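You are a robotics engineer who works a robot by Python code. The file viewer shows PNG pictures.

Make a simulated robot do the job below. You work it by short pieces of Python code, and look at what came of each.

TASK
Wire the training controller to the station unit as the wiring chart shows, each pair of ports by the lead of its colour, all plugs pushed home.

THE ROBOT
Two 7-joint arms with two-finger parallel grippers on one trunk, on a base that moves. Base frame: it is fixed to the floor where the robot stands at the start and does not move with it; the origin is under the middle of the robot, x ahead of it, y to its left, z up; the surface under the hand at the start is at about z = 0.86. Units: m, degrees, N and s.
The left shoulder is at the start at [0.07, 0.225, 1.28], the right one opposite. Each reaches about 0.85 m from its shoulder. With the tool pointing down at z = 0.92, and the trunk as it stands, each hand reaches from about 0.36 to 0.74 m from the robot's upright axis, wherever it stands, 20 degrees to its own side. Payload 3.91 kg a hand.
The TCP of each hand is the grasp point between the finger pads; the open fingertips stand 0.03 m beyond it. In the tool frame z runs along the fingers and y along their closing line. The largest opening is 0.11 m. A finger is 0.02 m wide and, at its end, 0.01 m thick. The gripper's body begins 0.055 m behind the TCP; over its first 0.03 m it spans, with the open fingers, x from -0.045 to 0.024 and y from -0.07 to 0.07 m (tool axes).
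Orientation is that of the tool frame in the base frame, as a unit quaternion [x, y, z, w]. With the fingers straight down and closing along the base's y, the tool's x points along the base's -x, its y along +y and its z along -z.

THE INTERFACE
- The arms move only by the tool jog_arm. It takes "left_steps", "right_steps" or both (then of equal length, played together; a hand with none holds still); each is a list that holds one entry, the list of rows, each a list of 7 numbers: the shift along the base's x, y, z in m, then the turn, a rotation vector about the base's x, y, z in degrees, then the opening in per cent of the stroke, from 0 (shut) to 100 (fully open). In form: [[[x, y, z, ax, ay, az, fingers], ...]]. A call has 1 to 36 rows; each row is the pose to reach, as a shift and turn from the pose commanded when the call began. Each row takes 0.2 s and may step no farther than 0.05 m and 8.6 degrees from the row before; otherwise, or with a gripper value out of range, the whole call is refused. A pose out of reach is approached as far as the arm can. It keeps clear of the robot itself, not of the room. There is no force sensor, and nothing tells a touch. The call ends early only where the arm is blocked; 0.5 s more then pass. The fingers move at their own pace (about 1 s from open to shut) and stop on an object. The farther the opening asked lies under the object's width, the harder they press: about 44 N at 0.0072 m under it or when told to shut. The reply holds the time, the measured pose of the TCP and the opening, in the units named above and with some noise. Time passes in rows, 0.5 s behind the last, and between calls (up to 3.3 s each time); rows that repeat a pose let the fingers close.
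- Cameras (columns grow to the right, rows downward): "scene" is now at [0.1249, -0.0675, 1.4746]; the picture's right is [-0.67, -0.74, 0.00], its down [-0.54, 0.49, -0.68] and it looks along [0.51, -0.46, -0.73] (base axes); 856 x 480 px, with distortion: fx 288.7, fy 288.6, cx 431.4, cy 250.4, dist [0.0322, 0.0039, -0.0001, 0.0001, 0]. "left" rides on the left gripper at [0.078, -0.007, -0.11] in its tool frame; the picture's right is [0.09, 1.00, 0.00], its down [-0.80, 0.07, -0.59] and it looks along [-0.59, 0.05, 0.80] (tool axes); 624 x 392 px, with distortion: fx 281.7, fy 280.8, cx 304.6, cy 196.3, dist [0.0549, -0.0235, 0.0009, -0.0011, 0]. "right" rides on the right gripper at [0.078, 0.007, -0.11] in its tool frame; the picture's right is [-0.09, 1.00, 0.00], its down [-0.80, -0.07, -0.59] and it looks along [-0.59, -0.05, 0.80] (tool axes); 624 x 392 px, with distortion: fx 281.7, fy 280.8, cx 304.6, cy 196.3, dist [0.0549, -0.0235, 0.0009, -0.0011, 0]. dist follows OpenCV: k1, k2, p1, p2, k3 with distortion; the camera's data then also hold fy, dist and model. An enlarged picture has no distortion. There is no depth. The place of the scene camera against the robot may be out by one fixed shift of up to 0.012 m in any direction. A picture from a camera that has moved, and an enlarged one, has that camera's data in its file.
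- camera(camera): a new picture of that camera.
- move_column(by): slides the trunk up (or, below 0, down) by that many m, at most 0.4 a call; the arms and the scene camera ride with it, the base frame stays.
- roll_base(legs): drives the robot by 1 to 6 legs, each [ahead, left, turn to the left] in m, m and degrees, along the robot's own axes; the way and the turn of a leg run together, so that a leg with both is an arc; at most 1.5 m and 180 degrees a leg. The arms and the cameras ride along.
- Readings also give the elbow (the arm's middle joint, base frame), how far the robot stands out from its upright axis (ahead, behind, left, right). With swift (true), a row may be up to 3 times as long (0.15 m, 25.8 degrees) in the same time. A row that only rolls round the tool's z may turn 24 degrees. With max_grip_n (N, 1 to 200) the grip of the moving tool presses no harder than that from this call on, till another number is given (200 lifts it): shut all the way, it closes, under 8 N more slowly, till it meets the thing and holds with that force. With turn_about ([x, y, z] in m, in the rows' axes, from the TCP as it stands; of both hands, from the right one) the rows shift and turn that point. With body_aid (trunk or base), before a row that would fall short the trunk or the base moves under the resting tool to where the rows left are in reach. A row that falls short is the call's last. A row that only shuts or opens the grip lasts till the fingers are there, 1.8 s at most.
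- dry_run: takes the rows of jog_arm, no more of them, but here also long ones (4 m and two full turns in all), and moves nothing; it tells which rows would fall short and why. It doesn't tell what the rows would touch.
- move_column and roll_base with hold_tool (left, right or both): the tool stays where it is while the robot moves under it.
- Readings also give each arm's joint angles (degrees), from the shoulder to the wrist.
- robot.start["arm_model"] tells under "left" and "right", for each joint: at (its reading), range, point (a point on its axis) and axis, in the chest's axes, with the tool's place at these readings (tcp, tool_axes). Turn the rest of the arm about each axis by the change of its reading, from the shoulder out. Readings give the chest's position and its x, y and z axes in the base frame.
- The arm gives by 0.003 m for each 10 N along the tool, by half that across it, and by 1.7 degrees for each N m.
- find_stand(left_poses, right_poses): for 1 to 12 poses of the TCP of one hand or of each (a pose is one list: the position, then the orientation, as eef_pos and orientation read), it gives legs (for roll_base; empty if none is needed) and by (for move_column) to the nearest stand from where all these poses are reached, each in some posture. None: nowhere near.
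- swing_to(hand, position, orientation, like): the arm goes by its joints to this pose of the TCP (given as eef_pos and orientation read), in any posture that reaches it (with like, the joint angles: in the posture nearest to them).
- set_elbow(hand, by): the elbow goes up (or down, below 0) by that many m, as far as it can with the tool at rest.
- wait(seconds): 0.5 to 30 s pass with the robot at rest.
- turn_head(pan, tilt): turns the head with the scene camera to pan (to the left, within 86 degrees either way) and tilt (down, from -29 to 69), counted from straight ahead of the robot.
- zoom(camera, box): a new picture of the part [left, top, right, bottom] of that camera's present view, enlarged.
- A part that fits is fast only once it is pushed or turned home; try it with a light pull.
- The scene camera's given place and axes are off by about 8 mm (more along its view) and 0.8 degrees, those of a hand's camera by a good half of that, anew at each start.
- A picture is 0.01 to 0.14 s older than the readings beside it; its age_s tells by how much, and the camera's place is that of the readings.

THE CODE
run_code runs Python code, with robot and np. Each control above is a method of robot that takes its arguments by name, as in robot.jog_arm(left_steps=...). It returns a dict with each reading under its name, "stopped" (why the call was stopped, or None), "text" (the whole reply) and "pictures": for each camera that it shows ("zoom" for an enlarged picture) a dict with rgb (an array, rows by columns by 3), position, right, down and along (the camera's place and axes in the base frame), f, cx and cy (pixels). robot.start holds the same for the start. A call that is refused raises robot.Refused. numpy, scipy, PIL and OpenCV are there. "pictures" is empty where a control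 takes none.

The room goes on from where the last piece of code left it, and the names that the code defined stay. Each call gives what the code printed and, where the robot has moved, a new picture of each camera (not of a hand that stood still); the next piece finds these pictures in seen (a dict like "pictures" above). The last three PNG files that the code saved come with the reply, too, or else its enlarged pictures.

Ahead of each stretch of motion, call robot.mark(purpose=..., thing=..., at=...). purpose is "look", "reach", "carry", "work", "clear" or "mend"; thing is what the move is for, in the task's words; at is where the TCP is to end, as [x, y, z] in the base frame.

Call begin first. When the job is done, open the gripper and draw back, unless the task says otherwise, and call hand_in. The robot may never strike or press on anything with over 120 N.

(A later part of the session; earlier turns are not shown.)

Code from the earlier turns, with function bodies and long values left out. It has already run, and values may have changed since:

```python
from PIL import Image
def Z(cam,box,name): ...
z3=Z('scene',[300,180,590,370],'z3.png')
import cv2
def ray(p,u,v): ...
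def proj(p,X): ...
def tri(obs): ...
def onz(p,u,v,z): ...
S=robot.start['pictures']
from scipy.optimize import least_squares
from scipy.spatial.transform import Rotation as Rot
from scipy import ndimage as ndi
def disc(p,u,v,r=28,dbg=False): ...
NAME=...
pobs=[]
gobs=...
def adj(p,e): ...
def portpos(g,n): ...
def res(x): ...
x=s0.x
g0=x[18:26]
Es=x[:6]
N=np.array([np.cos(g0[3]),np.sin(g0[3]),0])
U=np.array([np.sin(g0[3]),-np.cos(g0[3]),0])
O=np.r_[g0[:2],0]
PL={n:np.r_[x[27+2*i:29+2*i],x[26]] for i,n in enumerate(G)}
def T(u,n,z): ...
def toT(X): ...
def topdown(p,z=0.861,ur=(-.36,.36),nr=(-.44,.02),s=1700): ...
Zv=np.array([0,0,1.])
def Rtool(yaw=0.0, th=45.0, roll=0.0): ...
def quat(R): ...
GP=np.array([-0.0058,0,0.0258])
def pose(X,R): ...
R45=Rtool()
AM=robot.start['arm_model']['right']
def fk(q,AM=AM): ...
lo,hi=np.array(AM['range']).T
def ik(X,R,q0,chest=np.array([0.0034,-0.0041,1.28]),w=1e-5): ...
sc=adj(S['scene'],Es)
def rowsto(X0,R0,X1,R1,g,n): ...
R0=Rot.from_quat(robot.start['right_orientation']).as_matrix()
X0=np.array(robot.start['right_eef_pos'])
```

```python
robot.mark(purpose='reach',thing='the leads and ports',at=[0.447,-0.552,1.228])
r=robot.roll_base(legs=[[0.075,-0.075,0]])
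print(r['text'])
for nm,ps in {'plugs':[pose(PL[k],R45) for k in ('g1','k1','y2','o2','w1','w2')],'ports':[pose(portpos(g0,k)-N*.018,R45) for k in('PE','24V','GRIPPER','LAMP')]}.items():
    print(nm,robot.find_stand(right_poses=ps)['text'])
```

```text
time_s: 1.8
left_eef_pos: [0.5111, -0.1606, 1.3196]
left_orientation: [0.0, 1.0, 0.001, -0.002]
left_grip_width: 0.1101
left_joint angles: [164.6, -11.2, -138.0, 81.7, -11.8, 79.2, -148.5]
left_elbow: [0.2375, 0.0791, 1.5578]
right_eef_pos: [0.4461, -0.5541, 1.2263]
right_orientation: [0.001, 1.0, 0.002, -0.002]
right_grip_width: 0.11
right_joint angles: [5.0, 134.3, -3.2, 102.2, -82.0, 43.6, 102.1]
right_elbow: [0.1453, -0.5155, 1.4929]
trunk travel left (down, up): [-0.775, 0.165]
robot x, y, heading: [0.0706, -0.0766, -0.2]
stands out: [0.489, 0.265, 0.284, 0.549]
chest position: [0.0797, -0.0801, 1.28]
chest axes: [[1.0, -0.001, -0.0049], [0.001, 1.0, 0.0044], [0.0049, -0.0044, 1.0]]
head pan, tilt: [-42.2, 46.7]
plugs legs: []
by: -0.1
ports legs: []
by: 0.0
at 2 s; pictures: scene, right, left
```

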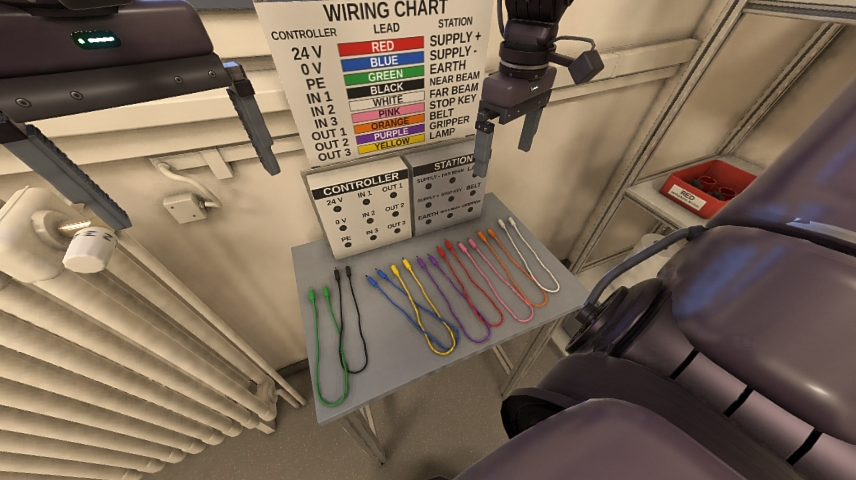

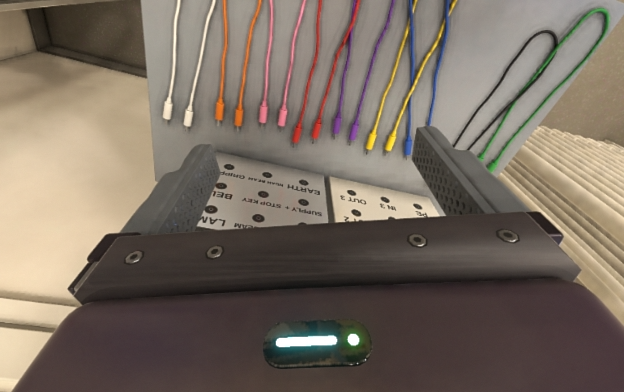

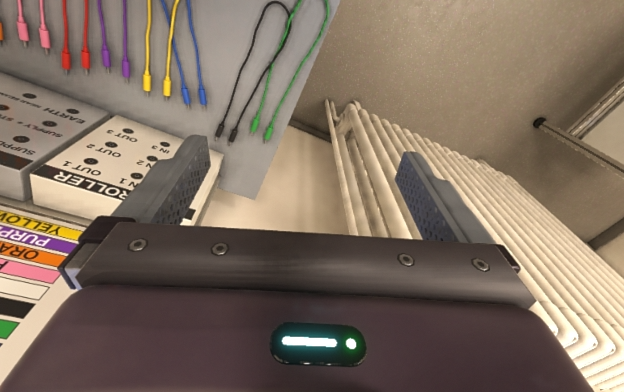

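```python
import time
t0=time.time()
rs=[robot.camera(camera='right') for i in range(10)]
print(time.time()-t0)
print(rs[0]['text'])
for r in rs:
    p=r['pictures']['right'];print(r.get('time_s'),r.get('right_eef_pos'),p['position'],p['along'],p['right'])
zg=Z('right',[195,140,345,235],'zg.png')
zh=Z('right',[300,140,450,235],'zh.png')
zi=Z('scene',[400,140,520,240],'zi.png')
```

```text
5.124891519546509
taken
None None [ 0.3699 -0.5482  1.3377] [ 0.5883 -0.0512 -0.807 ] [0.0898 0.9959 0.0022]
None None [ 0.3699 -0.5482  1.3377] [ 0.5883 -0.0512 -0.807 ] [0.0898 0.9959 0.0022]
None None [ 0.3699 -0.5482  1.3377] [ 0.5883 -0.0512 -0.807 ] [0.0898 0.9959 0.0022]
None None [ 0.3699 -0.5482  1.3377] [ 0.5883 -0.0512 -0.807 ] [0.0898 0.9959 0.0022]
None None [ 0.3699 -0.5482  1.3377] [ 0.5883 -0.0512 -0.807 ] [0.0898 0.9959 0.0022]
None None [ 0.3699 -0.5482  1.3377] [ 0.5883 -0.0512 -0.807 ] [0.0898 0.9959 0.0022]
None None [ 0.3699 -0.5482  1.3377] [ 0.5883 -0.0512 -0.807 ] [0.0898 0.9959 0.0022]
None None [ 0.3699 -0.5482  1.3377] [ 0.5883 -0.0512 -0.807 ] [0.0898 0.9959 0.0022]
None None [ 0.3699 -0.5482  1.3377] [ 0.5883 -0.0512 -0.807 ] [0.0898 0.9959 0.0022]
None None [ 0.3699 -0.5482  1.3377] [ 0.5883 -0.0512 -0.807 ] [0.0898 0.9959 0.0022]
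at 2 s; pictures: zg.png, zh.png, zi.png
```

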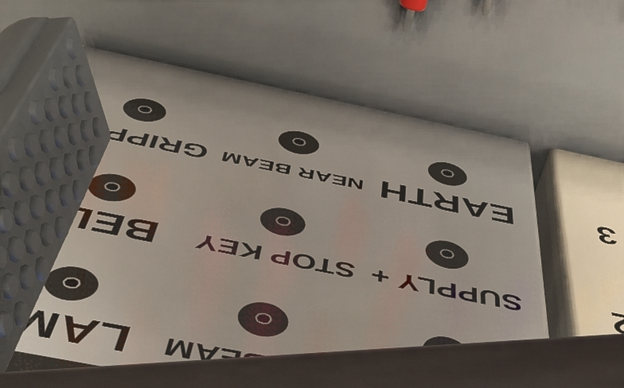

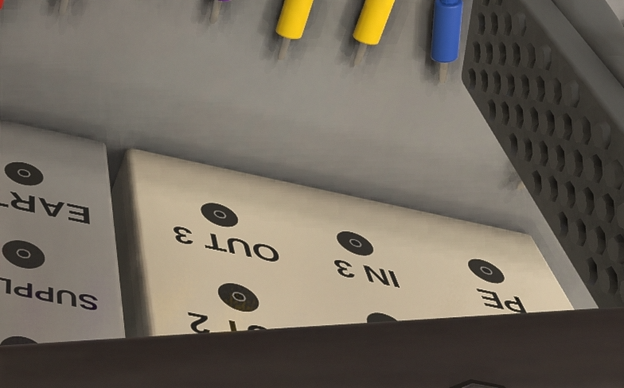

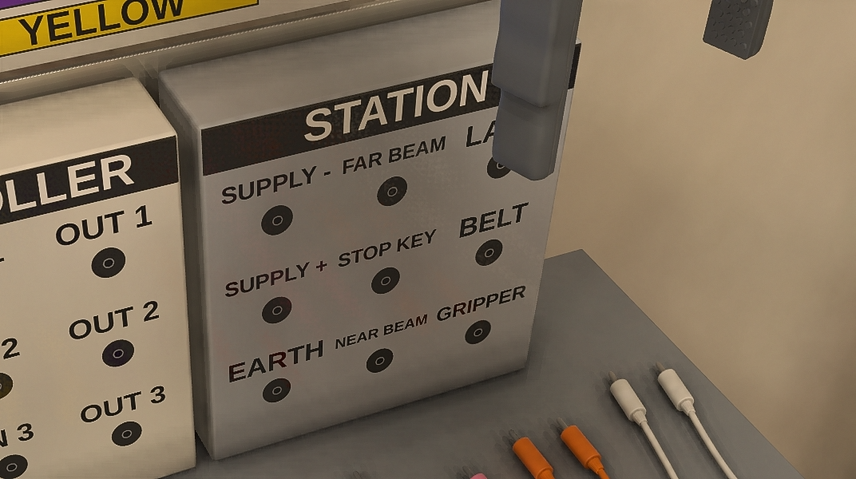

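```python
def ports_in(p,g,e=None,tol=8,names=None):
    out=[]
    q=adj(p,e) if e is not None else p
    H,W=p['rgb'].shape[:2]
    for n in (names or NAME):
        X=portpos(g,n);u,v=proj(q,X)[0]
        dep=(X-q['position'])@q['along']
        if dep<0.03: continue
        rad=np.linalg.norm(proj(q,X+U*0.0085)[0]-[u,v])
        if not(rad<u<W-rad and rad*.7<v<H-rad*.7): continue
        d=disc(p,u,v,int(rad*1.5+tol/2+2))
        if d is None or abs(d[4]-1.0)>0.035 or abs(max(d[2],d[3])/2/rad-1)>0.15 or np.hypot(d[0]-u,d[1]-v)>tol: continue
        out.append((n,d[0],d[1],d[0]-u,d[1]-v,max(d[2],d[3])/2/rad))
    return out
for p in (zg,zh,zi):
    for o in ports_in(p,g0,Es if p is zi else x[6:12],tol=14): print(o[0],np.array(o[1:]))
chest=np.array([0.078,-0.079,1.28])
W1=T(-0.056,-0.19,1.11)
q1,err,el=ik(W1,R45,np.array([15,65,-40,105,-30,-37,-90.]),chest);print(q1,err,el)
q0=np.array([5.0,134.3,-3.2,102.2,-82.0,43.6,102.1])
for s in np.linspace(0,1,7):
    X,R,pts=fk(q0+(q1-q0)*s);X=X+chest
    print(toT(X),toT(X+R@[0.078,0,-.11]),pts[3]+chest)
for k in ('g1','y2','w2'): print(k,*ik(PL[k]-R45@GP,R45,q1,chest))
for k in ('24V','OUT3','LAMP'): print(k,*ik(portpos(g0,k)-N*.018-R45@GP,R45,q1,chest))
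```

```text
EARTH [446.9691 173.4279  -3.0356   6.6189   1.059 ]
SUP+ [446.5289 254.1924  -2.565    6.9327   1.0638]
NEAR [298.2569 142.0854  -3.2724   6.7805   1.0517]
STOP [282.3048 221.2921  -2.9717   7.1186   1.0563]
FAR [262.5941 318.9501  -2.6889   7.7558   1.0581]
GRIPPER [144.128  109.5838  -3.2341   6.9908   1.0598]
IN3 [354.5582 243.01    -3.4151   6.0138   1.1418]
OUT3 [218.954  214.4331  -2.9863   6.301    1.0958]
OUT2 [237.9256 296.9615  -2.3511   6.5575   1.112 ]
EARTH [ 23.44   173.2737  -3.0659   6.6097   1.058 ]
SUP+ [ 22.999  253.9755  -2.5968   6.9307   1.0624]
OUT3 [126.2629 433.2678  -0.0964  -1.2704   1.0719]
OUT2 [117.6327 352.773   -0.0859  -1.2058   1.0782]
OUT1 [107.9652 262.2297  -0.047   -1.2544   1.0817]
EARTH [276.2356 389.8747   0.2096  -1.3387   1.1062]
SUP+ [276.3651 309.6754   0.2885  -1.2883   1.1165]
SUP- [276.5913 219.7622   0.4581  -1.4116   1.1358]
NEAR [379.2247 360.1283   0.3625  -1.3166   1.1421]
[ 50.89    85.7306 -40.6857 140.3501 -83.     -36.1586 -22.2909] 5.117378867018361e-05 [ 0.1812 -0.5992  1.2712]
[ 0.0918 -0.2097  1.2328] [ 0.1171 -0.2838  1.3426] [ 0.1453 -0.516   1.4911]
[ 0.117  -0.2177  1.1889] [ 0.1619 -0.2822  1.2985] [ 0.1247 -0.5446  1.4561]
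[ 0.119  -0.2194  1.1472] [ 0.1779 -0.265   1.2596] [ 0.1145 -0.5678  1.4162]
[ 0.0993 -0.2141  1.1139] [ 0.1607 -0.237   1.2318] [ 0.1155 -0.5852  1.3747]
[ 0.0607 -0.204   1.0945] [ 0.1103 -0.2095  1.2198] [ 0.1277 -0.5964  1.3347]
[ 0.0071 -0.1938  1.0928] [ 0.0334 -0.1972  1.225 ] [ 0.1502 -0.6011  1.2993]
[-0.056 -0.19   1.11 ] [-0.056  -0.2126  1.2429] [ 0.1812 -0.5992  1.2712]
g1 [ 60.1367  31.878  -86.3904  87.3487 -43.3224 -63.9024 -43.4802] 5.086174785498832e-06 [ 0.3753 -0.4428  1.1508]
y2 [ 35.68    73.1573 -70.7116 107.9384 -13.9621 -47.4969 -73.7283] 9.314591628634437e-06 [ 0.2111 -0.5829  1.2003]
w2 [ 21.382   90.3164 -70.6737  70.3275   2.4113   6.6674 -75.1968] 6.853972699994791e-06 [ 0.1567 -0.6012  1.268 ]
24V [ 60.9882  49.0581 -58.2807  97.0051 -68.5045 -54.3774 -46.9772] 2.578095029762704e-06 [ 0.3328 -0.5167  1.1895]
OUT3 [ 42.6189  68.985  -64.3322  97.3989 -27.5198 -40.9349 -72.2612] 5.670449050181053e-06 [ 0.2351 -0.5748  1.1961]
LAMP [ 40.4685  99.1618 -57.7143  93.4755 -29.7982  -7.15   -73.9819] 4.695743133460686e-06 [ 0.1321 -0.5998  1.3121]
at 2 s; pictures: none, as the robot has not moved
```

```python
VIEWS=[]  # (kind, picture list, port observations)
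def add_view(kind,pics,e,tol=14):
    obs=[]
    for p in pics:
        for o in ports_in(p,g0,e,tol=tol): obs.append(({k:v for k,v in p.items() if k!='rgb'},o[0],o[1],o[2]))
    VIEWS.append((kind,obs));return len(obs)
add_view('r',[zg,zh],x[6:12])
W1=T(-0.056,-0.155,1.035)
q1,err,el=ik(W1,R45,np.array([35,70,-55,115,-40,-45,-65.]),chest);print(q1,err,el)
robot.mark(purpose='reach',thing='yellow lead, first plug',at=[float(a) for a in PL['y2']-R45@GP])
r=robot.swing_to(hand='right',position=[float(a) for a in W1],orientation=[float(a) for a in quat(R45)],like=[float(a) for a in q1])
print(r['text']);print(W1,quat(R45))
```

```text
[ 39.9488  85.5263 -49.1627 130.8517 -57.3334 -46.4393 -41.0891] 3.048782286326292e-06 [ 0.179  -0.599   1.2606]
time_s: 5.8
left_eef_pos: [0.509, -0.1584, 1.3191]
left_orientation: [0.0, 1.0, 0.0, -0.002]
left_grip_width: 0.1101
left_joint angles: [164.2, -11.4, -138.0, 81.7, -11.9, 78.8, -148.4]
left_elbow: [0.2376, 0.0774, 1.5602]
right_eef_pos: [0.5423, -0.4269, 1.0366]
right_orientation: [0.912, -0.154, 0.376, 0.063]
right_grip_width: 0.11
right_joint angles: [31.5, 85.1, -39.9, 131.3, -58.4, -46.9, -41.1]
right_elbow: [0.1759, -0.5999, 1.259]
trunk travel left (down, up): [-0.775, 0.165]
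robot x, y, heading: [0.0702, -0.0762, -0.2]
stands out: [0.516, 0.265, 0.287, 0.596]
chest position: [0.0769, -0.0767, 1.2822]
chest axes: [[1.0, -0.0009, -0.003], [0.0009, 1.0, 0.0022], [0.003, -0.0022, 1.0]]
head pan, tilt: [-42.2, 46.7]
[ 0.5417 -0.4275  1.035 ] [ 0.9111 -0.1533  0.3774  0.0635]
at 6 s; pictures: scene, right
```

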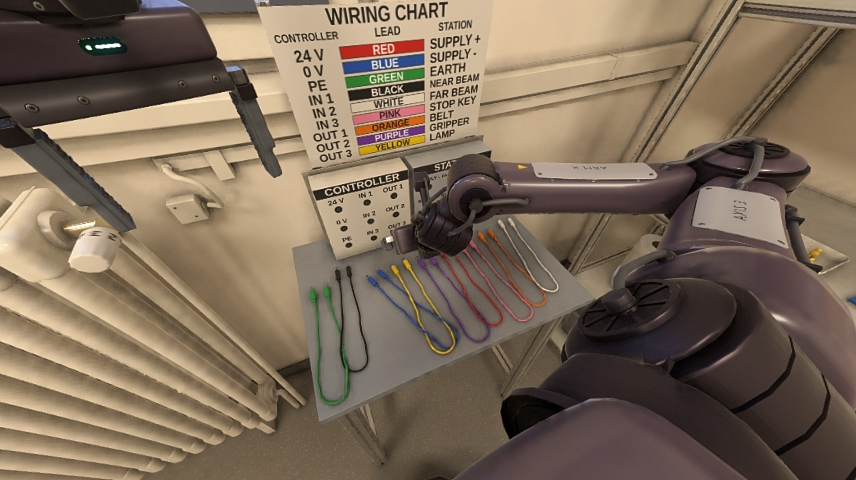

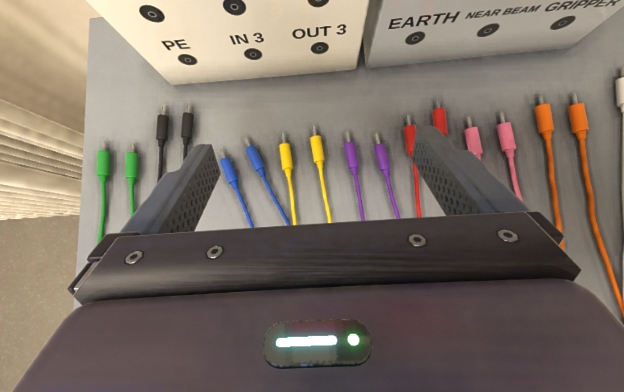

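```python
zj=Z('right',[130,0,350,110],'zj.png')
zk=Z('right',[380,0,600,110],'zk.png')
zl=Z('right',[260,110,400,200],'zl.png')
for p in (zj,zk):
    for o in ports_in(p,g0,x[6:12],tol=14): print(o[0],np.array(o[1:]))
print({a:b for a,b in zl.items() if a!='rgb'})
```

```text
{'position': array([ 0.5178, -0.4274,  1.1682]), 'right': array([-0.3863, -0.9202, -0.0626]), 'down': array([-0.909 ,  0.3913, -0.1434]), 'along': array([ 0.1564,  0.0015, -0.9877]), 'f': 1216.8, 'cx': 203.1, 'cy': 372.3, 'age_s': 0.024}
at 6 s; pictures: zj.png, zk.png, zl.png
```

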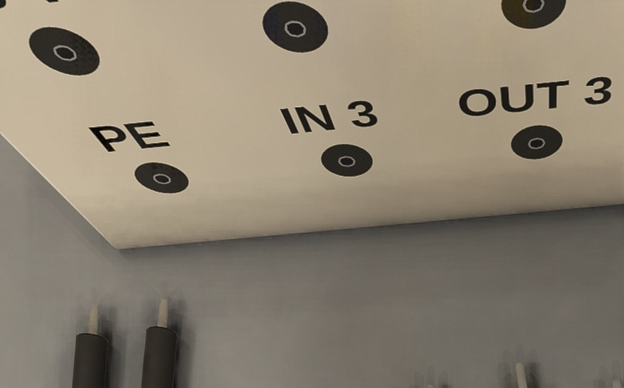

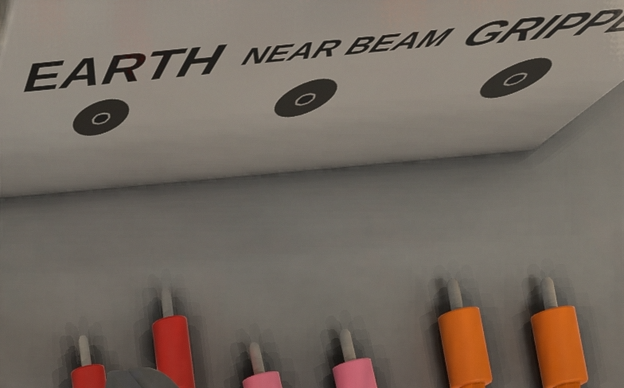

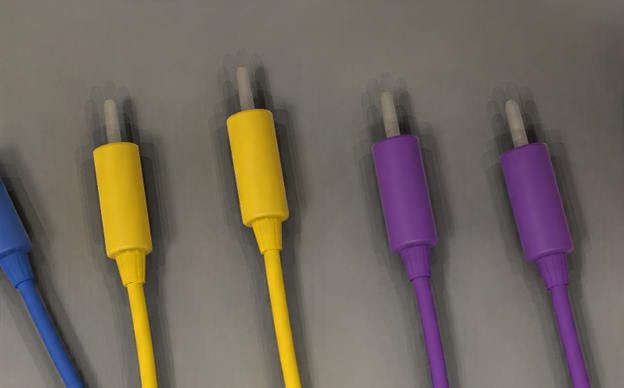

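```python
def axes(p): return np.stack([p['right'],p['down'],p['along']],1)
def cadj(p,e):
    A=axes(p);B=A@Rot.from_rotvec(e[3:6]).as_matrix()
    q=dict(p);q['position']=np.array(p['position'])+A@e[:3]
    q['right'],q['down'],q['along']=B.T
    return q
def slim(p): return {k:v for k,v in p.items() if k!='rgb'}
def ring(p,u,v,r=30):
    d=disc(p,u,v,r); return d[:2]
OBS=[] # view id, camera, pic, name, u, v, sigma
for c,p,n,u,v in pobs: OBS.append((c+'0',c,slim(p),n,u,v,0.4))
for c,p,n,u,v in gobs: OBS.append((c+'0',c,slim(p),n,u,v,1.5))
for p,n,u,v in VIEWS[0][1]: OBS.append(('r1','r',p,n,u,v,0.4))
for p,n,u,v in [(zj,'PE',161,178),(zj,'IN3',346,160),(zj,'OUT3',536,142),(zj,'0V',64,51),(zj,'IN2',295,27),(zk,'EARTH',100,117),(zk,'NEAR',305,97),(zk,'GRIPPER',516,77)]:
    d=disc(p,u,v,44);print(n,np.array(d));OBS.append(('r2','r',slim(p),n,d[0],d[1],0.5))
for n,u,v in [('y1',122.5,200),('y2',257,167),('v1',404.5,193),('v2',537.5,201)]: OBS.append(('r2','r',slim(zl),n,u,v,1.5))
def fit(OBS,verbose=True,g_init=None):
    vs=sorted(set(o[0] for o in OBS));Gs=sorted(set(o[3] for o in OBS if o[3] not in NAME))
    groups={}
    for o in OBS: groups.setdefault((o[0],o[1],id(o[2]) if False else (o[2]['f'],o[2]['cx'],o[2]['cy'])),[]).append(o)
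    def un(x):
        return {'s':x[0:6],'r':x[6:12],'l':x[12:18]},x[18:26],x[26],x[27:27+2*len(Gs)].reshape(-1,2),x[27+2*len(Gs):].reshape(-1,6)
    def res(x):
        E,g,zp,xy,V=un(x);r=[]
        for (vid,c,_),os_ in groups.items():
            q=cadj(os_[0][2],E[c]+V[vs.index(vid)])
            X=np.array([portpos(g,o[3]) if o[3] in NAME else np.r_[xy[Gs.index(o[3])],zp] for o in os_])
            r.append(((proj(q,X)-[o[4:6] for o in os_])/np.array([[o[6]] for o in os_])).ravel())
        r+=[E['s'][:3]/.014,E['s'][3:]/.012]
        for c in 'rl': r+=[E[c][:3]/.003,E[c][3:]/.006]
        r+=[(V[:,:3]/.0007).ravel(),(V[:,3:]/.003).ravel(),[g[7]/0.002]]
        return np.concatenate(r)
    x0=np.r_[np.zeros(18),g0,.863,np.array([PL[n][:2] for n in Gs]).ravel(),np.zeros(6*len(vs))]
    s=least_squares(res,x0,loss='soft_l1',x_scale=0.001);E,g,zp,xy,V=un(s.x)
    sd=np.sqrt(np.diag(np.linalg.pinv(s.jac.T@s.jac)))
    if verbose:
        print('cost',s.cost,len(s.fun))
        for c in E: print(c,E[c][:3]*1000,np.degrees(E[c][3:]))
        print('r sd',sd[6:9]*1000,np.degrees(sd[9:12]))
        print('grid',g,np.degrees(g[[3,7]]),'sd',sd[18:26]*1000,'zp',zp,sd[26])
        for v,a in zip(vs,V): print(v,a[:3]*1000,np.degrees(a[3:]))
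    return E,g,zp,{n:np.r_[xy[i],zp] for i,n in enumerate(Gs)},dict(zip(vs,V))
E,g1,zp,PL1,V=fit(OBS)
for k in('y1','y2','v1','v2'):print(k,PL1[k],PL[k])
```

```text
PE [161.1537 177.4203  28.4579  54.6668   1.008 ]
IN3 [346.4197 159.8452  31.7472  51.1774   1.0075]
OUT3 [536.2852 141.8103  33.0396  51.2634   1.0073]
0V [63.8809 50.7539 41.3525 74.3826  1.0055]
IN2 [294.8757  26.4983  48.7547  66.4726   1.0051]
EARTH [100.4876 116.9393  30.9225  58.8652   1.0073]
NEAR [305.2913  97.4635  28.1501  67.551    1.0075]
GRIPPER [515.4607  77.5118  25.4052  77.9555   1.008 ]
cost 19.14156833017732 241
s [ 5.5732  5.667  24.767 ] [-0.2476  1.0108  0.3358]
r [-4.4634  2.6999  3.571 ] [-0.2742 -0.1721 -0.1648]
l [-0.85    1.612  -3.1657] [-0.231  -0.0513  0.1213]
r sd [0.756  1.2328 3.8185] [0.1405 0.1277 0.2053]
grid [ 0.6774 -0.537   0.8998 -0.3369  0.0683  0.0602  0.2306 -0.0001] [-19.3041  -0.0043] sd [2.1261 1.0296 4.1424 3.7936 0.2834 0.2776 0.9435 1.717 ] zp 0.8620156931023615 0.004249928024326217
l0 [-0.0446  0.0778 -0.1203] [-0.0499 -0.0127  0.029 ]
r0 [ 0.0165  0.1525 -0.1078] [-0.1259 -0.0381 -0.0664]
r1 [-0.066  -0.1333  0.1686] [0.0881 0.0398 0.0616]
r2 [-0.087  0.092  0.068] [-0.0309 -0.0412 -0.0338]
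s0 [0.0129 0.0131 0.0305] [-0.0146  0.0363  0.019 ]
y1 [ 0.6141 -0.4179  0.862 ] [ 0.6071 -0.413   0.8632]
y2 [ 0.6083 -0.4531  0.862 ] [ 0.6015 -0.4482  0.8632]
v1 [ 0.587  -0.4848  0.862 ] [ 0.5806 -0.4797  0.8632]
v2 [ 0.5718 -0.5144  0.862 ] [ 0.5656 -0.5091  0.8632]
at 6 s; pictures: none, as the robot has not moved
```

```python
zm=Z('right',[150,130,260,200],'zm.png')
zn=Z('right',[390,110,500,180],'zn.png')
Xr=np.array(r['right_eef_pos']) if 'right_eef_pos' in r else None
last=r
CP=np.array([0.078,0.007,-0.11])
Rr=Rot.from_quat(last['right_orientation']).as_matrix();Xr=np.array(last['right_eef_pos'])
CA=Rr.T@axes(zm);print(CA,Rr.T@(zm['position']-Xr))
for p,s in((zm,-1),(zn,1)):
    for e in (np.zeros(6),E['r']):
        print(proj(cadj(p,e),np.array([Xr+Rr@[a,s*.055,.03] for a in(.01,-.01)])).ravel())
```

```text
[[-0.0883 -0.8015 -0.5915]
 [ 0.9961 -0.0714 -0.0518]
 [-0.0007 -0.5937  0.8046]] [ 0.0764  0.0084 -0.1096]
[278.0402 114.2784 335.7124 282.649 ]
[316.1195  71.3824 372.3971 246.0816]
[ 90.2372 131.7733  67.0945 313.5018]
[159.0888  87.5107 129.8136 276.6747]
at 6 s; pictures: zm.png, zn.png
```

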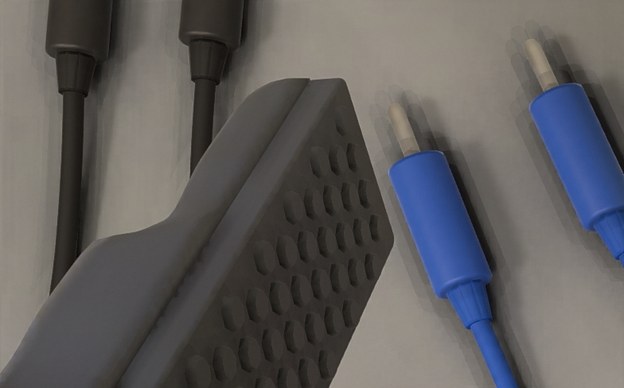

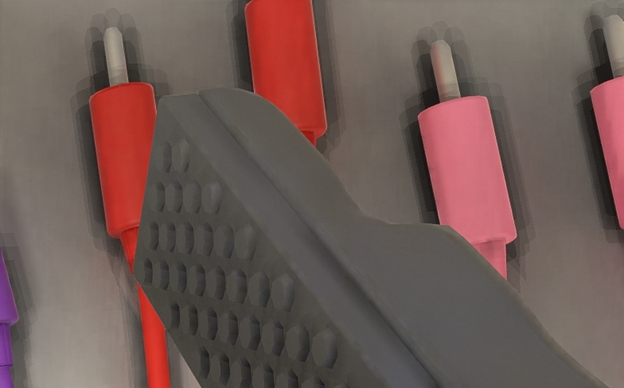

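```python
CAn=np.array([[-0.0885,-0.8015,-0.5914],[0.9961,-0.0716,-0.0515],[0,-0.5937,0.8046]])
CAn=Rot.from_matrix(CAn).as_matrix()
def toolcam(p): 
    q=slim(p);q['position']=CP.copy();q['right'],q['down'],q['along']=CAn.T;return q
FOBS=[(toolcam(zm),-1,1,.11,346,80),(toolcam(zm),-1,-1,.11,394,243),(toolcam(zn),1,1,.11,158,96),(toolcam(zn),1,-1,.11,133,271)]
def fit(OBS,verbose=True):
    vs=sorted(set(o[0] for o in OBS));Gs=sorted(set(o[3] for o in OBS if o[3] not in NAME))
    groups={}
    for o in OBS: groups.setdefault((o[0],o[1],(o[2]['f'],o[2]['cx'],o[2]['cy'])),[]).append(o)
    def un(x):
        return {'s':x[0:6],'r':x[6:12],'l':x[12:18]},x[18:26],x[26],x[27:30],x[30:30+2*len(Gs)].reshape(-1,2),x[30+2*len(Gs):].reshape(-1,6)
    def res(x):
        E,g,zp,F,xy,V=un(x);r=[]
        for (vid,c,_),os_ in groups.items():
            q=cadj(os_[0][2],E[c]+V[vs.index(vid)])
            X=np.array([portpos(g,o[3]) if o[3] in NAME else np.r_[xy[Gs.index(o[3])],zp] for o in os_])
            r.append(((proj(q,X)-[o[4:6] for o in os_])/np.array([[o[6]] for o in os_])).ravel())
        for p,sy,sx,w,u,v in FOBS: r.append((proj(cadj(p,E['r']),[sx*F[0],sy*(w/2+F[1]),F[2]])[0]-[u,v])/2)
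        r+=[(F-[.01,0,.03])/[.001,.0007,.001]]
        r+=[E['s'][:3]/.014,E['s'][3:]/.012]
        for c in 'rl': r+=[E[c][:3]/.003,E[c][3:]/.006]
        r+=[(V[:,:3]/.0007).ravel(),(V[:,3:]/.003).ravel(),[g[7]/0.002]]
        return np.concatenate(r)
    x0=np.r_[np.zeros(18),g1,.863,.01,0,.03,np.array([PL1[n][:2] for n in Gs]).ravel(),np.zeros(6*len(vs))]
    s=least_squares(res,x0,loss='soft_l1',x_scale=0.001);E,g,zp,F,xy,V=un(s.x)
    sd=np.sqrt(np.diag(np.linalg.pinv(s.jac.T@s.jac)))
    if verbose:
        print('cost',s.cost,len(s.fun),'F',F*1000)
        for c in E: print(c,E[c][:3]*1000,np.degrees(E[c][3:]))
        print('r sd',sd[6:9]*1000,np.degrees(sd[9:12]))
        print('grid',g,np.degrees(g[[3,7]]),'sd',sd[18:26]*1000,'zp',zp,sd[26])
        for v,a in zip(vs,V): print(v,a[:3]*1000,np.degrees(a[3:]))
    return E,g,zp,{n:np.r_[xy[i],zp] for i,n in enumerate(Gs)},dict(zip(vs,V))
E,g1,zp,PL1,V=fit(OBS)
for k in('y1','y2','v1','v2'):print(k,PL1[k],PL[k])
q=cadj(zl,E['r']+V['r2'])
a,b,c_,d=[onz(q,u,v,zp) for u,v in[(242,67),(250,114),(265,219),(272,251)]]
print(np.linalg.norm(a-b),np.linalg.norm(b-c_),np.linalg.norm(c_-d),np.degrees(np.arctan2(*(a-d)[1::-1])),np.linalg.norm(onz(q,233,170,zp)-onz(q,281,164,zp)))
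```

```text
cost 20.849821958413 252 F [ 9.4796 -0.0417 30.6209]
s [ 5.1858  4.3748 23.5048] [-0.2745  1.0758  0.3936]
r [-4.3186  3.6493  1.8741] [-0.2547 -0.2029 -0.0423]
l [-0.8733  2.3503 -4.5106] [-0.2311 -0.0879  0.1805]
r sd [0.3725 0.7655 1.8469] [0.1406 0.1145 0.0944]
grid [ 0.6763 -0.537   0.9018 -0.3386  0.0682  0.0601  0.2303  0.0002] [-19.3986   0.009 ] sd [1.404  0.8031 2.2953 2.4509 0.2536 0.2601 0.8372 1.7163] zp 0.8640950872565284 0.0024250715890888406
l0 [-0.0457  0.1018 -0.1386] [-0.0499 -0.0215  0.0411]
r0 [ 0.0299  0.1175 -0.1101] [-0.0904 -0.0325 -0.0984]
r1 [ 0.0182 -0.4051  0.1515] [0.1255 0.0344 0.0263]
r2 [-0.0621 -0.149  -0.0054] [-0.0093 -0.0093 -0.0632]
s0 [0.0122 0.0104 0.0301] [-0.016   0.037   0.0215]
y1 [ 0.6132 -0.4179  0.8641] [ 0.6071 -0.413   0.8632]
y2 [ 0.6073 -0.4531  0.8641] [ 0.6015 -0.4482  0.8632]
v1 [ 0.586  -0.4847  0.8641] [ 0.5806 -0.4797  0.8632]
v2 [ 0.5707 -0.5142  0.8641] [ 0.5656 -0.5091  0.8632]
0.012916297081514764 0.028182288629322302 0.00855384908321312 -14.066171913276987 0.012384502464253749
at 6 s; pictures: none, as the robot has not moved
```

```python
def setframe(g):
    global N,U,O,g0
    g0=np.array(g);N=np.array([np.cos(g[3]),np.sin(g[3]),0]);U=np.array([np.sin(g[3]),-np.cos(g[3]),0]);O=np.r_[g[:2],0]
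Xc=W1.copy();Rc=R45.copy();Gc=100.
setframe(g1)
from scipy.spatial.transform import Slerp
LOG=[]
def path_rows(wps,v=0.04,w=7.5,gspan=None,rnd=0.02,endslow=True):
    # wps: list of (X,R,grip or None); corners rounded, speed eased
    Xs=[Xc]+[np.array(a[0],float) for a in wps];Rs=[Rc]+[a[1] for a in wps];Gs=[Gc]
    for a in wps: Gs.append(Gs[-1] if a[2] is None else a[2])
    L=[0]
    for i in range(1,len(Xs)):
        L.append(L[-1]+max(np.linalg.norm(Xs[i]-Xs[i-1]),np.degrees(Rot.from_matrix(Rs[i]@Rs[i-1].T).magnitude())*v/w,1e-5))
    L=np.array(L);Xs=np.array(Xs);sl=Slerp(L,Rot.from_matrix(np.array(Rs)))
    n=max(1,int(np.ceil(L[-1]/v*1.3+0.7)))
    t=np.arange(1,n+1)/n
    a=0.22;tt=np.linspace(0,1,401);sp=np.minimum(1,np.minimum(tt/a+.25,(1-tt)/a+.12));cs=np.cumsum(sp);cs=(cs-cs[0])/(cs[-1]-cs[0])
    s=np.interp(t,tt,cs)*L[-1];rows=[]
    for si in s:
        h=min(rnd,si,L[-1]-si);ss=np.linspace(si-h,si+h,9)
        X=np.array([np.interp(ss,L,Xs[:,k]).mean() for k in range(3)])
        R=sl(min(si,L[-1])).as_matrix()
        rows.append([*map(float,X-Xc),*map(float,np.degrees(Rot.from_matrix(R@Rc.T).as_rotvec())),float(np.interp(si,L,Gs))])
    return rows
def play(rows,**kw):
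    global Xc,Rc,Gc,last
    r=robot.jog_arm(right_steps=[rows],**kw);last=r
    e=rows[-1];Xc=Xc+np.array(e[:3]);Rc=Rot.from_rotvec(np.radians(e[3:6])).as_matrix()@Rc;Gc=e[6]
    Xm=np.array(r['right_eef_pos']);Rm=Rot.from_quat(r['right_orientation']).as_matrix();d=Xm-Xc
    print('t',r['time_s'],'rows',len(rows),'TCP(u,n,z)',toT(Xm),'off mm',np.array([d@U,d@N,d[2]]).round(4)*1000,'deg',np.degrees(Rot.from_matrix(Rm@Rc.T).magnitude()).round(2),'w',r['right_grip_width'],'q',r['right_joint angles'],'STOP' if r['stopped'] else '',r['stopped'] or '')
    if r['stopped'] or 'short' in r['text']: print(r['text'])
    LOG.append((Xc.copy(),Rc.copy(),Xm,Rm));return r
def go(wps,**kw): return play(path_rows(wps,**kw))
def grip(g): return play([[0,0,0,0,0,0,float(g)]])
def mark(p,t,X): robot.mark(purpose=p,thing=t,at=[round(float(a),4) for a in X])
def axis_of(yaw,pitch=0.): 
    return Rot.from_rotvec(Zv*np.radians(yaw)).apply(N)*np.cos(np.radians(pitch))+Zv*np.sin(np.radians(pitch))
def grasp_pose(F,yaw,back=0.018,depth=0.0048,th=45.):
    R=Rtool(yaw,th);corner=F-axis_of(yaw)*back-Zv*depth
    return corner-R@[-0.0095,0,0.0306],R
F=PL1['y2']+axis_of(5.3)*.014
Xg,Rg=grasp_pose(F,5.3)
mark('reach','yellow lead, first plug',Xg)
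rows=path_rows([(Xg+Zv*.03,Rg,22)])
for k,row in enumerate(rows): row[6]=22.
r=play(rows)
zo=Z('right',[250,110,380,215],'zo.png')
```

```text
t 7.2 rows 5 TCP(u,n,z) [-0.0537 -0.1117  0.9174] off mm [ 0.8 -0.  -0.3] deg 0.27 w 0.024 q [21.8, 76.8, -50.8, 112.0, -19.6, -43.1, -77.7]
at 7 s; pictures: scene, right, zo.png
```

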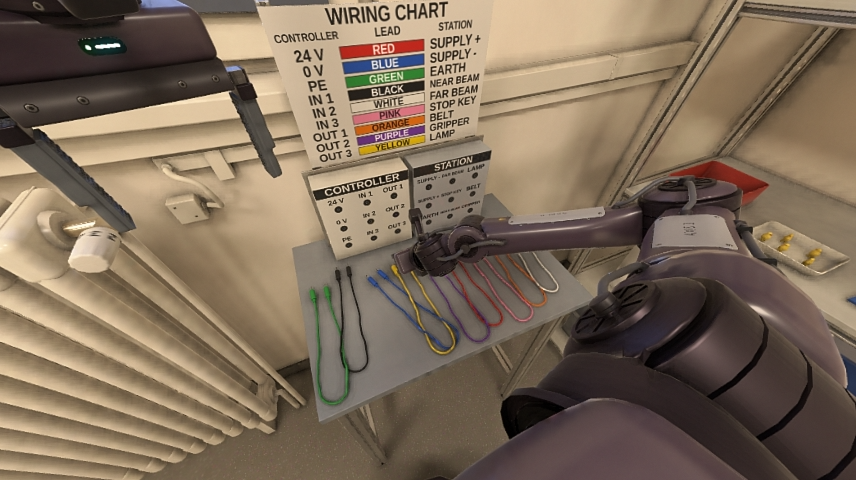

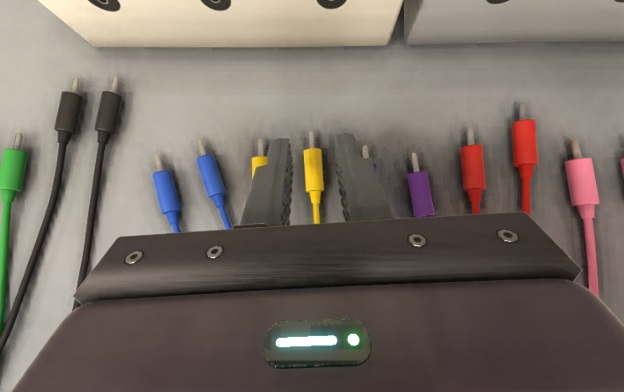

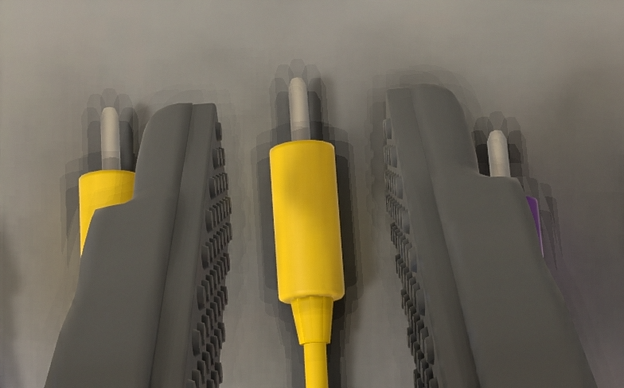

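```python
PG=dict(r=0.006,L=0.028,rp=0.0018,Lp=0.012)
def plug_edges(q,F,a,G=None,pin=True,sides=(-0.0255,-0.002)):
    # returns 3D points, 3D outward helper points, tags
    G=G or PG;r,L,rp,Lp=G['r'],G['L'],G['rp'],G['Lp']
    c=np.array(q['position'])-F;sc=c@a;d=c-sc*a;D=np.linalg.norm(d);d/=D;w=np.cross(a,d)
    P_=[];T_=[];tag=[]
    for sg in(-1,1):
        t=r/D*d+sg*np.sqrt(1-(r/D)**2)*w
        for s in np.linspace(*sides,24): P_.append(F+a*s+r*t);T_.append(a);tag.append('side')
        if pin:
            for s in np.linspace(0.0025,0.008,6): P_.append(F+a*s+rp*sg*w);T_.append(a);tag.append('pin')
    for s0,nm,front in((0,'front',sc<0),(-L,'rear',sc>-L)):
        for ph in np.radians([-55,-48,-41,-34,34,41,48,55]+([-25,-15,-5,5,15,25] if nm=='front' and front else [])):
            if nm=='rear' and abs(ph)<np.radians(45): continue
            e=(d if front else -d)
            rr=r-0.0003
            P_.append(F+a*s0+rr*(np.cos(ph)*e+np.sin(ph)*w));T_.append(-np.sin(ph)*e+np.cos(ph)*w);tag.append(nm)
    if pin:
        for o in(-.0003,0,.0003): P_.append(F+a*Lp+o*w);T_.append(w);tag.append('tip')
    return np.array(P_),np.array(T_),np.array(tag)
def lab_of(p):
    l=cv2.cvtColor(cv2.GaussianBlur(p['rgb'].astype(np.float32)/255,(0,0),0.9),cv2.COLOR_RGB2Lab);return l
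def find_edges(l,px,nr,rng,wL=0.5):
    ts=np.arange(-rng,rng+.01,0.25)
    tg=np.stack([-nr[:,1],nr[:,0]],1);prof=0
    for o in(-1.5,0,1.5):
        pts=px[:,None,:]+ts[None,:,None]*nr[:,None,:]+o*tg[:,None,:]
        prof=prof+np.stack([ndi.map_coordinates(l[...,k],[pts[...,1],pts[...,0]],order=1,mode='nearest') for k in range(3)],-1)/3
    gr=np.linalg.norm(ndi.gaussian_filter1d(prof,2.5,axis=1,order=1)*[wL,1,1],axis=-1)*4
    i=np.argmax(gr*(1-0.3*(ts/rng)**2),1);k=np.arange(len(px))
    off=np.array([ (ts[max(j-4,0):j+5]*gr[m,max(j-4,0):j+5]**4).sum()/((gr[m,max(j-4,0):j+5]**4).sum()+1e-12) for m,j in enumerate(i)])
    H,W=l.shape[:2]
    ok=(px[:,0]>2)&(px[:,0]<W-2)&(px[:,1]>2)&(px[:,1]<H-2)
    return px+off[:,None]*nr,gr[k,i]*ok
def fit_plug(pics,model,x0,prior,rngs=(14,7,4,3),wL=0.5,pin=True,draw=None,sides=(-0.0255,-0.002),use=None):
    # model(x)->(F,a,G); prior(x)->residuals
    Ls=[lab_of(p) for p in pics];x=np.array(x0,float)
    for rng in rngs:
        M=[]
        for p,l in zip(pics,Ls):
            P_,T_,tag=plug_edges(p,*model(x),pin=pin,sides=sides);px=proj(p,P_);t=proj(p,P_+T_*1e-4)-px;t/=np.linalg.norm(t,axis=1)[:,None];nr=np.stack([-t[:,1],t[:,0]],1)
            e,s=find_edges(l,px,nr,rng*p['f']/1400,wL);wt=np.clip(s/2.0,0,1)*(s>0.5)
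            if use is not None: wt=wt*np.isin(tag,use)
            M.append((e,nr,wt,tag))
        def res(x):
            out=[]
            for p,(e,nr,wt,tag) in zip(pics,M):
                P_,_,tg=plug_edges(p,*model(x),pin=pin,sides=sides)
                if len(P_)!=len(e): P_=np.resize(P_,(len(e),3))
                out.append(((proj(p,P_)-e)*nr).sum(1)*wt/0.7)
            return np.concatenate(out+[prior(x)])
        s=least_squares(res,x,loss='cauchy',f_scale=max(1,rng/4),x_scale='jac');x=s.x
    if draw:
        ims=[]
        for p,(e,nr,wt,tag) in zip(pics,M):
            im=cv2.resize(p['rgb'],None,fx=2,fy=2,interpolation=cv2.INTER_CUBIC);px=proj(p,plug_edges(p,*model(x),pin=pin,sides=sides)[0])
            for a_,w_ in zip(px,wt): cv2.circle(im,(int(round(a_[0]*2+.5)),int(round(a_[1]*2+.5))),1,(0,255,255) if w_>.3 else (255,0,0),-1)
            ims.append(im)
        Image.fromarray(np.vstack(ims)).save(draw)
    n=sum(len(m[0]) for m in M);rr=np.abs(s.fun[:n]*0.7);wt=np.concatenate([m[2] for m in M])
    return x,dict(med=float(np.median(rr[wt>.3])),inl=int(((rr<1)&(wt>.3)).sum()),n=n,sd=np.sqrt(np.diag(np.linalg.pinv(s.jac.T@s.jac))))
def cmdcam(p,w=0.5):
    # camera pose: mean of the reading and the commanded pose, with mounting error
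    q=dict(p);q['position']=w*(Xc+Rc@CP)+(1-w)*np.array(p['position'])
    A=Slerp([0,1],Rot.from_matrix([axes(p),Rc@CAn]))(w).as_matrix();q['right'],q['down'],q['along']=A.T
    return cadj(q,E['r'])
qo=cmdcam(zo);ql=cadj(zl,E['r']+V['r2'])
for nm,q in(('far',ql),('near',qo)):
    mod=lambda x:(np.r_[x[:2],zp],axis_of(x[2]),dict(r=x[3],L=x[4],rp=x[5],Lp=x[6]))
    F0=onz(q,*((250,114) if nm=='far' else (302,144)),zp)
    xx,info=fit_plug([q],mod,[*F0[:2],5.3,.006,.028,.0018,.012],lambda x:(x[3:]-[.006,.028,.0018,.012])/.001,draw='fit_%s.png'%nm)
    print(nm,xx*[1,1,1,1e3,1e3,1e3,1e3],info,(q['position']-np.r_[xx[:2],zp])@q['along'])
print(F)
```

```text
far [ 0.6204 -0.4565  5.3401  5.9634 27.7855  1.7059 13.775 ] {'med': 0.08670251177989206, 'inl': 81, 'n': 81, 'sd': array([0.0001, 0.    , 0.144 , 0.    , 0.0001, 0.0001, 0.0001])} -0.3141525480340323
near [ 0.6203 -0.4559  5.3725  5.9545 27.8152  1.724  13.7931] {'med': 0.017576486711189068, 'inl': 81, 'n': 81, 'sd': array([0.    , 0.    , 0.0993, 0.    , 0.0001, 0.    , 0.0001])} -0.1909416609398064
[ 0.6209 -0.4566  0.8641]
at 7 s; pictures: fit_far.png, fit_near.png
```

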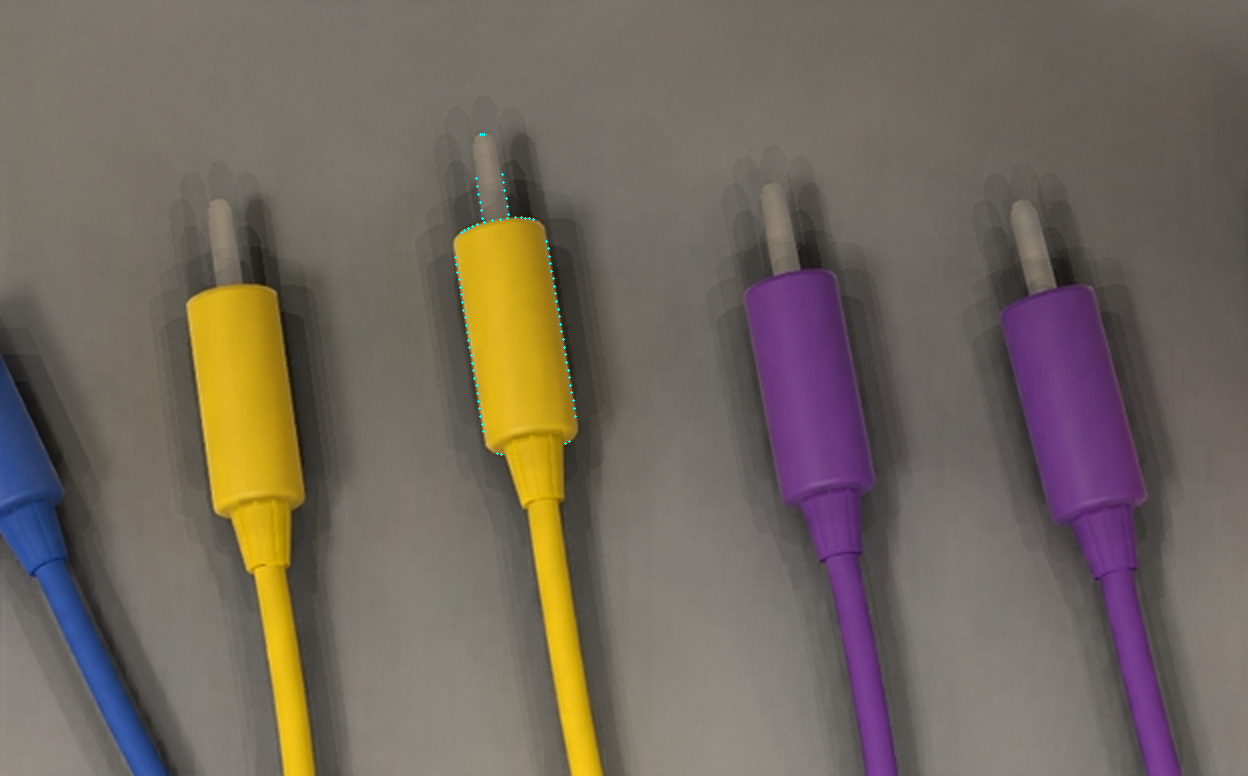

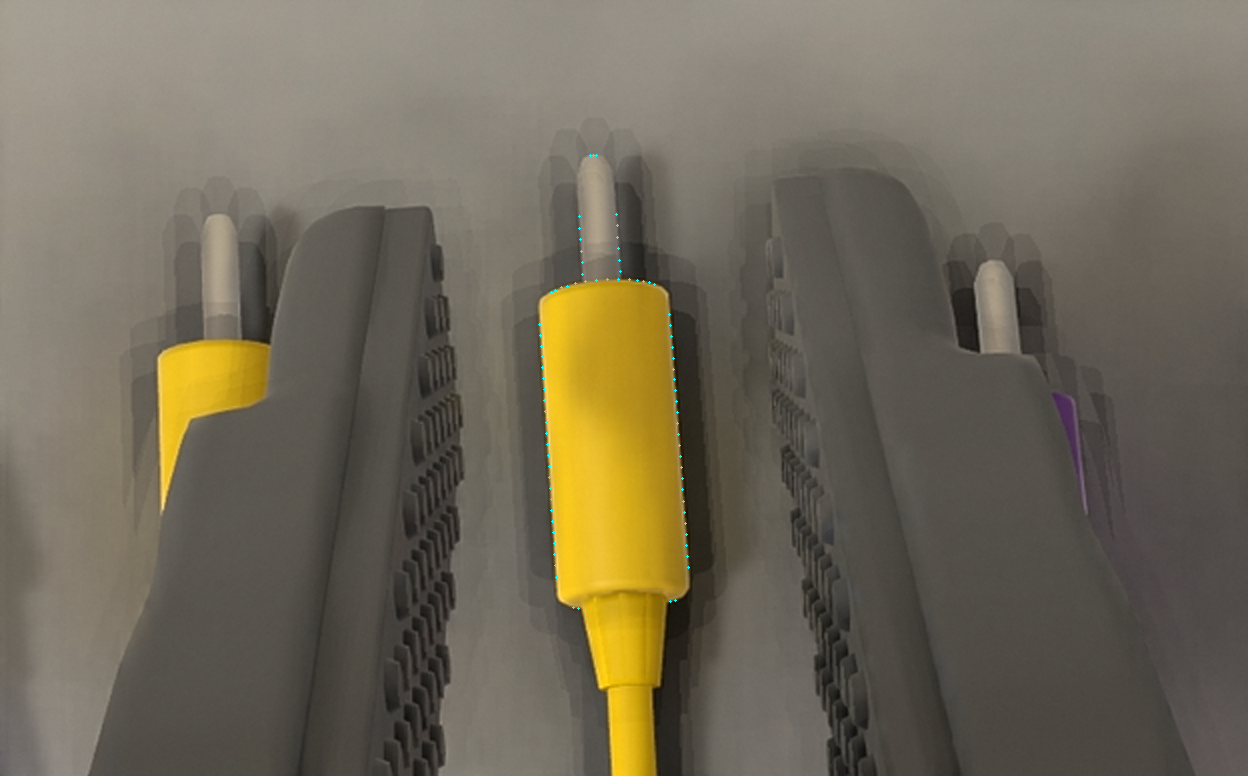

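```python
FOBS+=[(toolcam(zo),-1,1,.0241,216,103.5),(toolcam(zo),1,1,.0241,386,89.5)]
PG=dict(r=0.00598,L=0.0279,rp=0.00172,Lp=0.0139)
def table_plug(q,F0,yaw0,z=None,draw=None,**kw):
    z=zp if z is None else z
    mod=lambda x:(np.r_[x[:2],x[3]],axis_of(x[2]),PG)
    xx,info=fit_plug([q],mod,[*F0[:2],yaw0,z],lambda x:np.array([(x[3]-z)/.003]),draw=draw,**kw)
    return np.r_[xx[:2],xx[3]],xx[2],info
zo_raw=cadj(qo,-E['r'])
for vid,q,raw_ in(('r2',ql,zl),('r3',qo,zo_raw)):
    Fq,yw,info=table_plug(q,F,5.3);print(Fq,yw,info)
    PL1['y2F']=Fq
    OBS.append((vid,'r',slim(raw_),'y2F',*proj(q,Fq)[0],0.3))
# further plugs seen in both views give the scale
full2=None
E,g1,zp,PL1,V=fit(OBS);setframe(g1)
qo=cadj(zo_raw,E['r']+V['r3']);Fq,yw,info=table_plug(qo,F,5.3);print(Fq,yw,info)
```

```text
[ 0.6207 -0.4566  0.863 ] 5.334428975107298 {'med': 0.08040717171471248, 'inl': 81, 'n': 81, 'sd': array([0.0003, 0.0001, 0.1436, 0.0008])}
[ 0.6206 -0.456   0.8634] 5.379965815965258 {'med': 0.023201971987480547, 'inl': 81, 'n': 81, 'sd': array([0.0001, 0.    , 0.0993, 0.0003])}
cost 21.358144773971347 266 F [ 9.5584  0.3995 30.6625]
s [ 5.4481  4.1291 22.1499] [-0.2701  1.0639  0.3821]
r [-4.4003  3.8288  0.6763] [-0.2527 -0.1884 -0.0503]
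l [-0.5059  2.5984 -5.7594] [-0.2316 -0.0806  0.1678]
r sd [0.3524 0.7318 1.1608] [0.1394 0.1103 0.0935]
grid [ 0.676  -0.5368  0.9027 -0.3382  0.0682  0.0602  0.2304  0.0002] [-19.3799   0.0088] sd [1.1973 0.6997 1.8712 2.3684 0.2473 0.2572 0.8143 1.6871] zp 0.8650105729081153 0.0020470451992400888
l0 [-0.0272  0.1082 -0.1481] [-0.05   -0.0198  0.0386]
r0 [ 0.0499  0.1316 -0.1249] [-0.1016 -0.0229 -0.1046]
r1 [ 0.1013 -0.3238  0.1597] [0.1157 0.0383 0.0175]
r2 [-0.1135 -0.0829  0.0501] [-0.0225 -0.0234 -0.073 ]
r3 [ 0.1925 -0.0298 -0.0091] [0.0063 0.0383 0.0059]
s0 [0.0127 0.0099 0.0296] [-0.0158  0.0369  0.021 ]
[ 0.6202 -0.4562  0.8645] 5.355973311937907 {'med': 0.023460255779349532, 'inl': 81, 'n': 81, 'sd': array([0.0001, 0.    , 0.0993, 0.0003])}
at 7 s; pictures: none, as the robot has not moved
```

```python
Xg,Rg=grasp_pose(Fq,yw)
mark('reach','yellow lead, first plug',Xg)
rows=path_rows([(Xg,Rg,22)],v=0.02)
rows+= [rows[-1][:6]+[0.]]
r=play(rows)
BOX=[262,112,372,205]
zp1=Z('right',BOX,'zp1.png')
print(zp1['f'])
```

```text
t 8.9 rows 4 TCP(u,n,z) [-0.0536 -0.1121  0.888 ] off mm [ 0.8  0.  -0. ] deg 0.35 w 0.0103 q [20.1, 74.0, -53.4, 108.6, -13.1, -42.5, -82.5]  
1177.8
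at 9 s; pictures: scene, right, zp1.png
```

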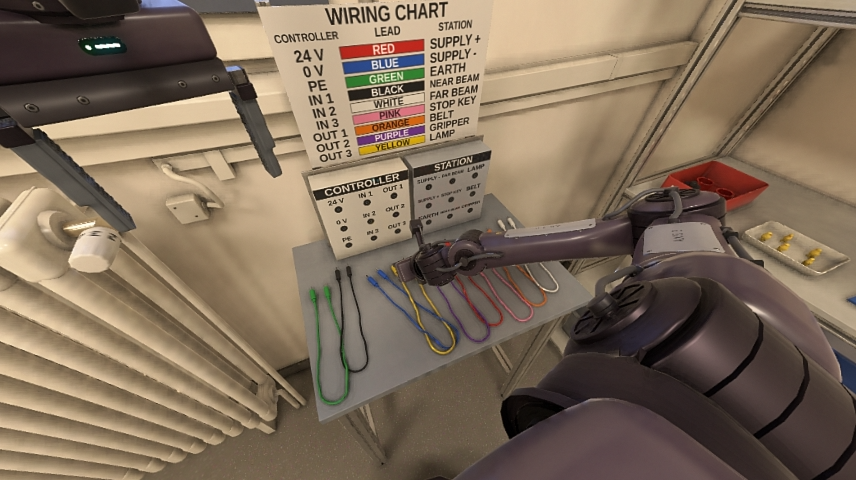

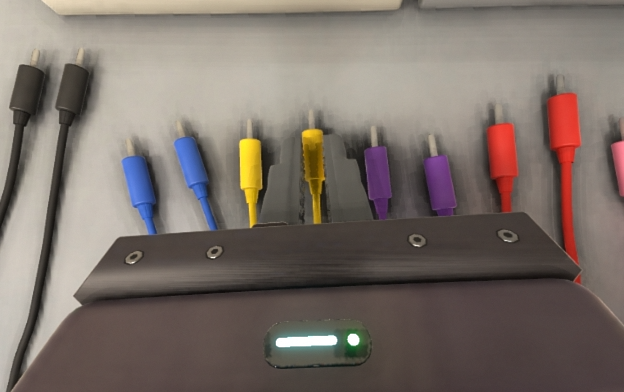

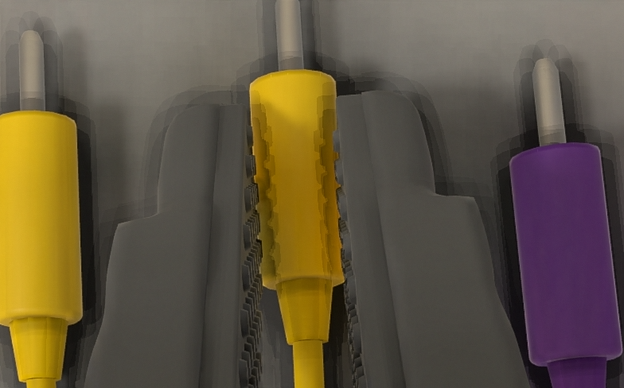

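```python
BOX=[240,100,390,196]
A0=R45.T@N if False else np.array([np.cos(np.pi/4),0,np.sin(np.pi/4)])   # plug axis in the tool frame
UP=np.array([np.sin(np.pi/4),0,-np.cos(np.pi/4)]);YT=np.array([0,1.,0])
FN=np.array([-0.0095,0,0.0306])+A0*.018+UP*.0048
def hand_model(x):
    a=A0*np.cos(np.radians(x[3]))+UP*np.sin(np.radians(x[3]))-YT*np.tan(np.radians(x[4]))
    return FN+A0*x[0]+YT*x[1]+UP*x[2],a/np.linalg.norm(a),PG
def inhand(p,x0=np.zeros(5),sig=(.003,.001,.001,2,1),draw='hand.png',**kw):
    q=cadj(dict(toolcam(p),rgb=p['rgb']),E['r']);x0=np.array(x0,float)
    xx,info=fit_plug([q],hand_model,x0,lambda x:(x-x0)/np.array(sig),draw=draw,sides=(-0.0028,-0.0008),**kw)
    print('in hand: fwd %.2f right %.2f up %.2f mm pitch %.2f yaw %.2f'%(*(xx[:3]*1000),*xx[3:]),'med %.2f inl %d/%d'%(info['med'],info['inl'],info['n']),'sd',info['sd']*[1e3,1e3,1e3,1,1])
    return xx
zp1=Z('right',BOX,'zp1.png')
h=inhand(zp1,sig=(.003,.003,.003,5,3))
# the neighbours still on the table, for the height
qq=cmdcam(zp1)
zq=robot.zoom(camera='right',box=[200,100,420,220])['pictures']['zoom'];qq=cmdcam(zq)
for k in('y1','v1'):
    Fk,yk,info=table_plug(qq,PL1[k]+axis_of(5)*.014,5,rngs=(25,14,7,4));print(k,Fk,yk,info['med'],info['inl'],'rel',(Rc.T@(Fk-Xc)-FN)@UP)
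```

```text
in hand: fwd 1.19 right 0.19 up -0.31 mm pitch 0.39 yaw -0.52 med 0.05 inl 81/81 sd [0.093  0.015  0.229  0.3514 0.2481]
y1 [ 0.627  -0.4209  0.8646] 4.955627324044113 0.06408228433488794 81 rel 0.00013464071250799916
v1 [ 0.5997 -0.4872  0.8644] 5.59087008892619 0.11046960041915976 81 rel -7.667597255391793e-05
at 9 s; pictures: zp1.png, hand.png
```

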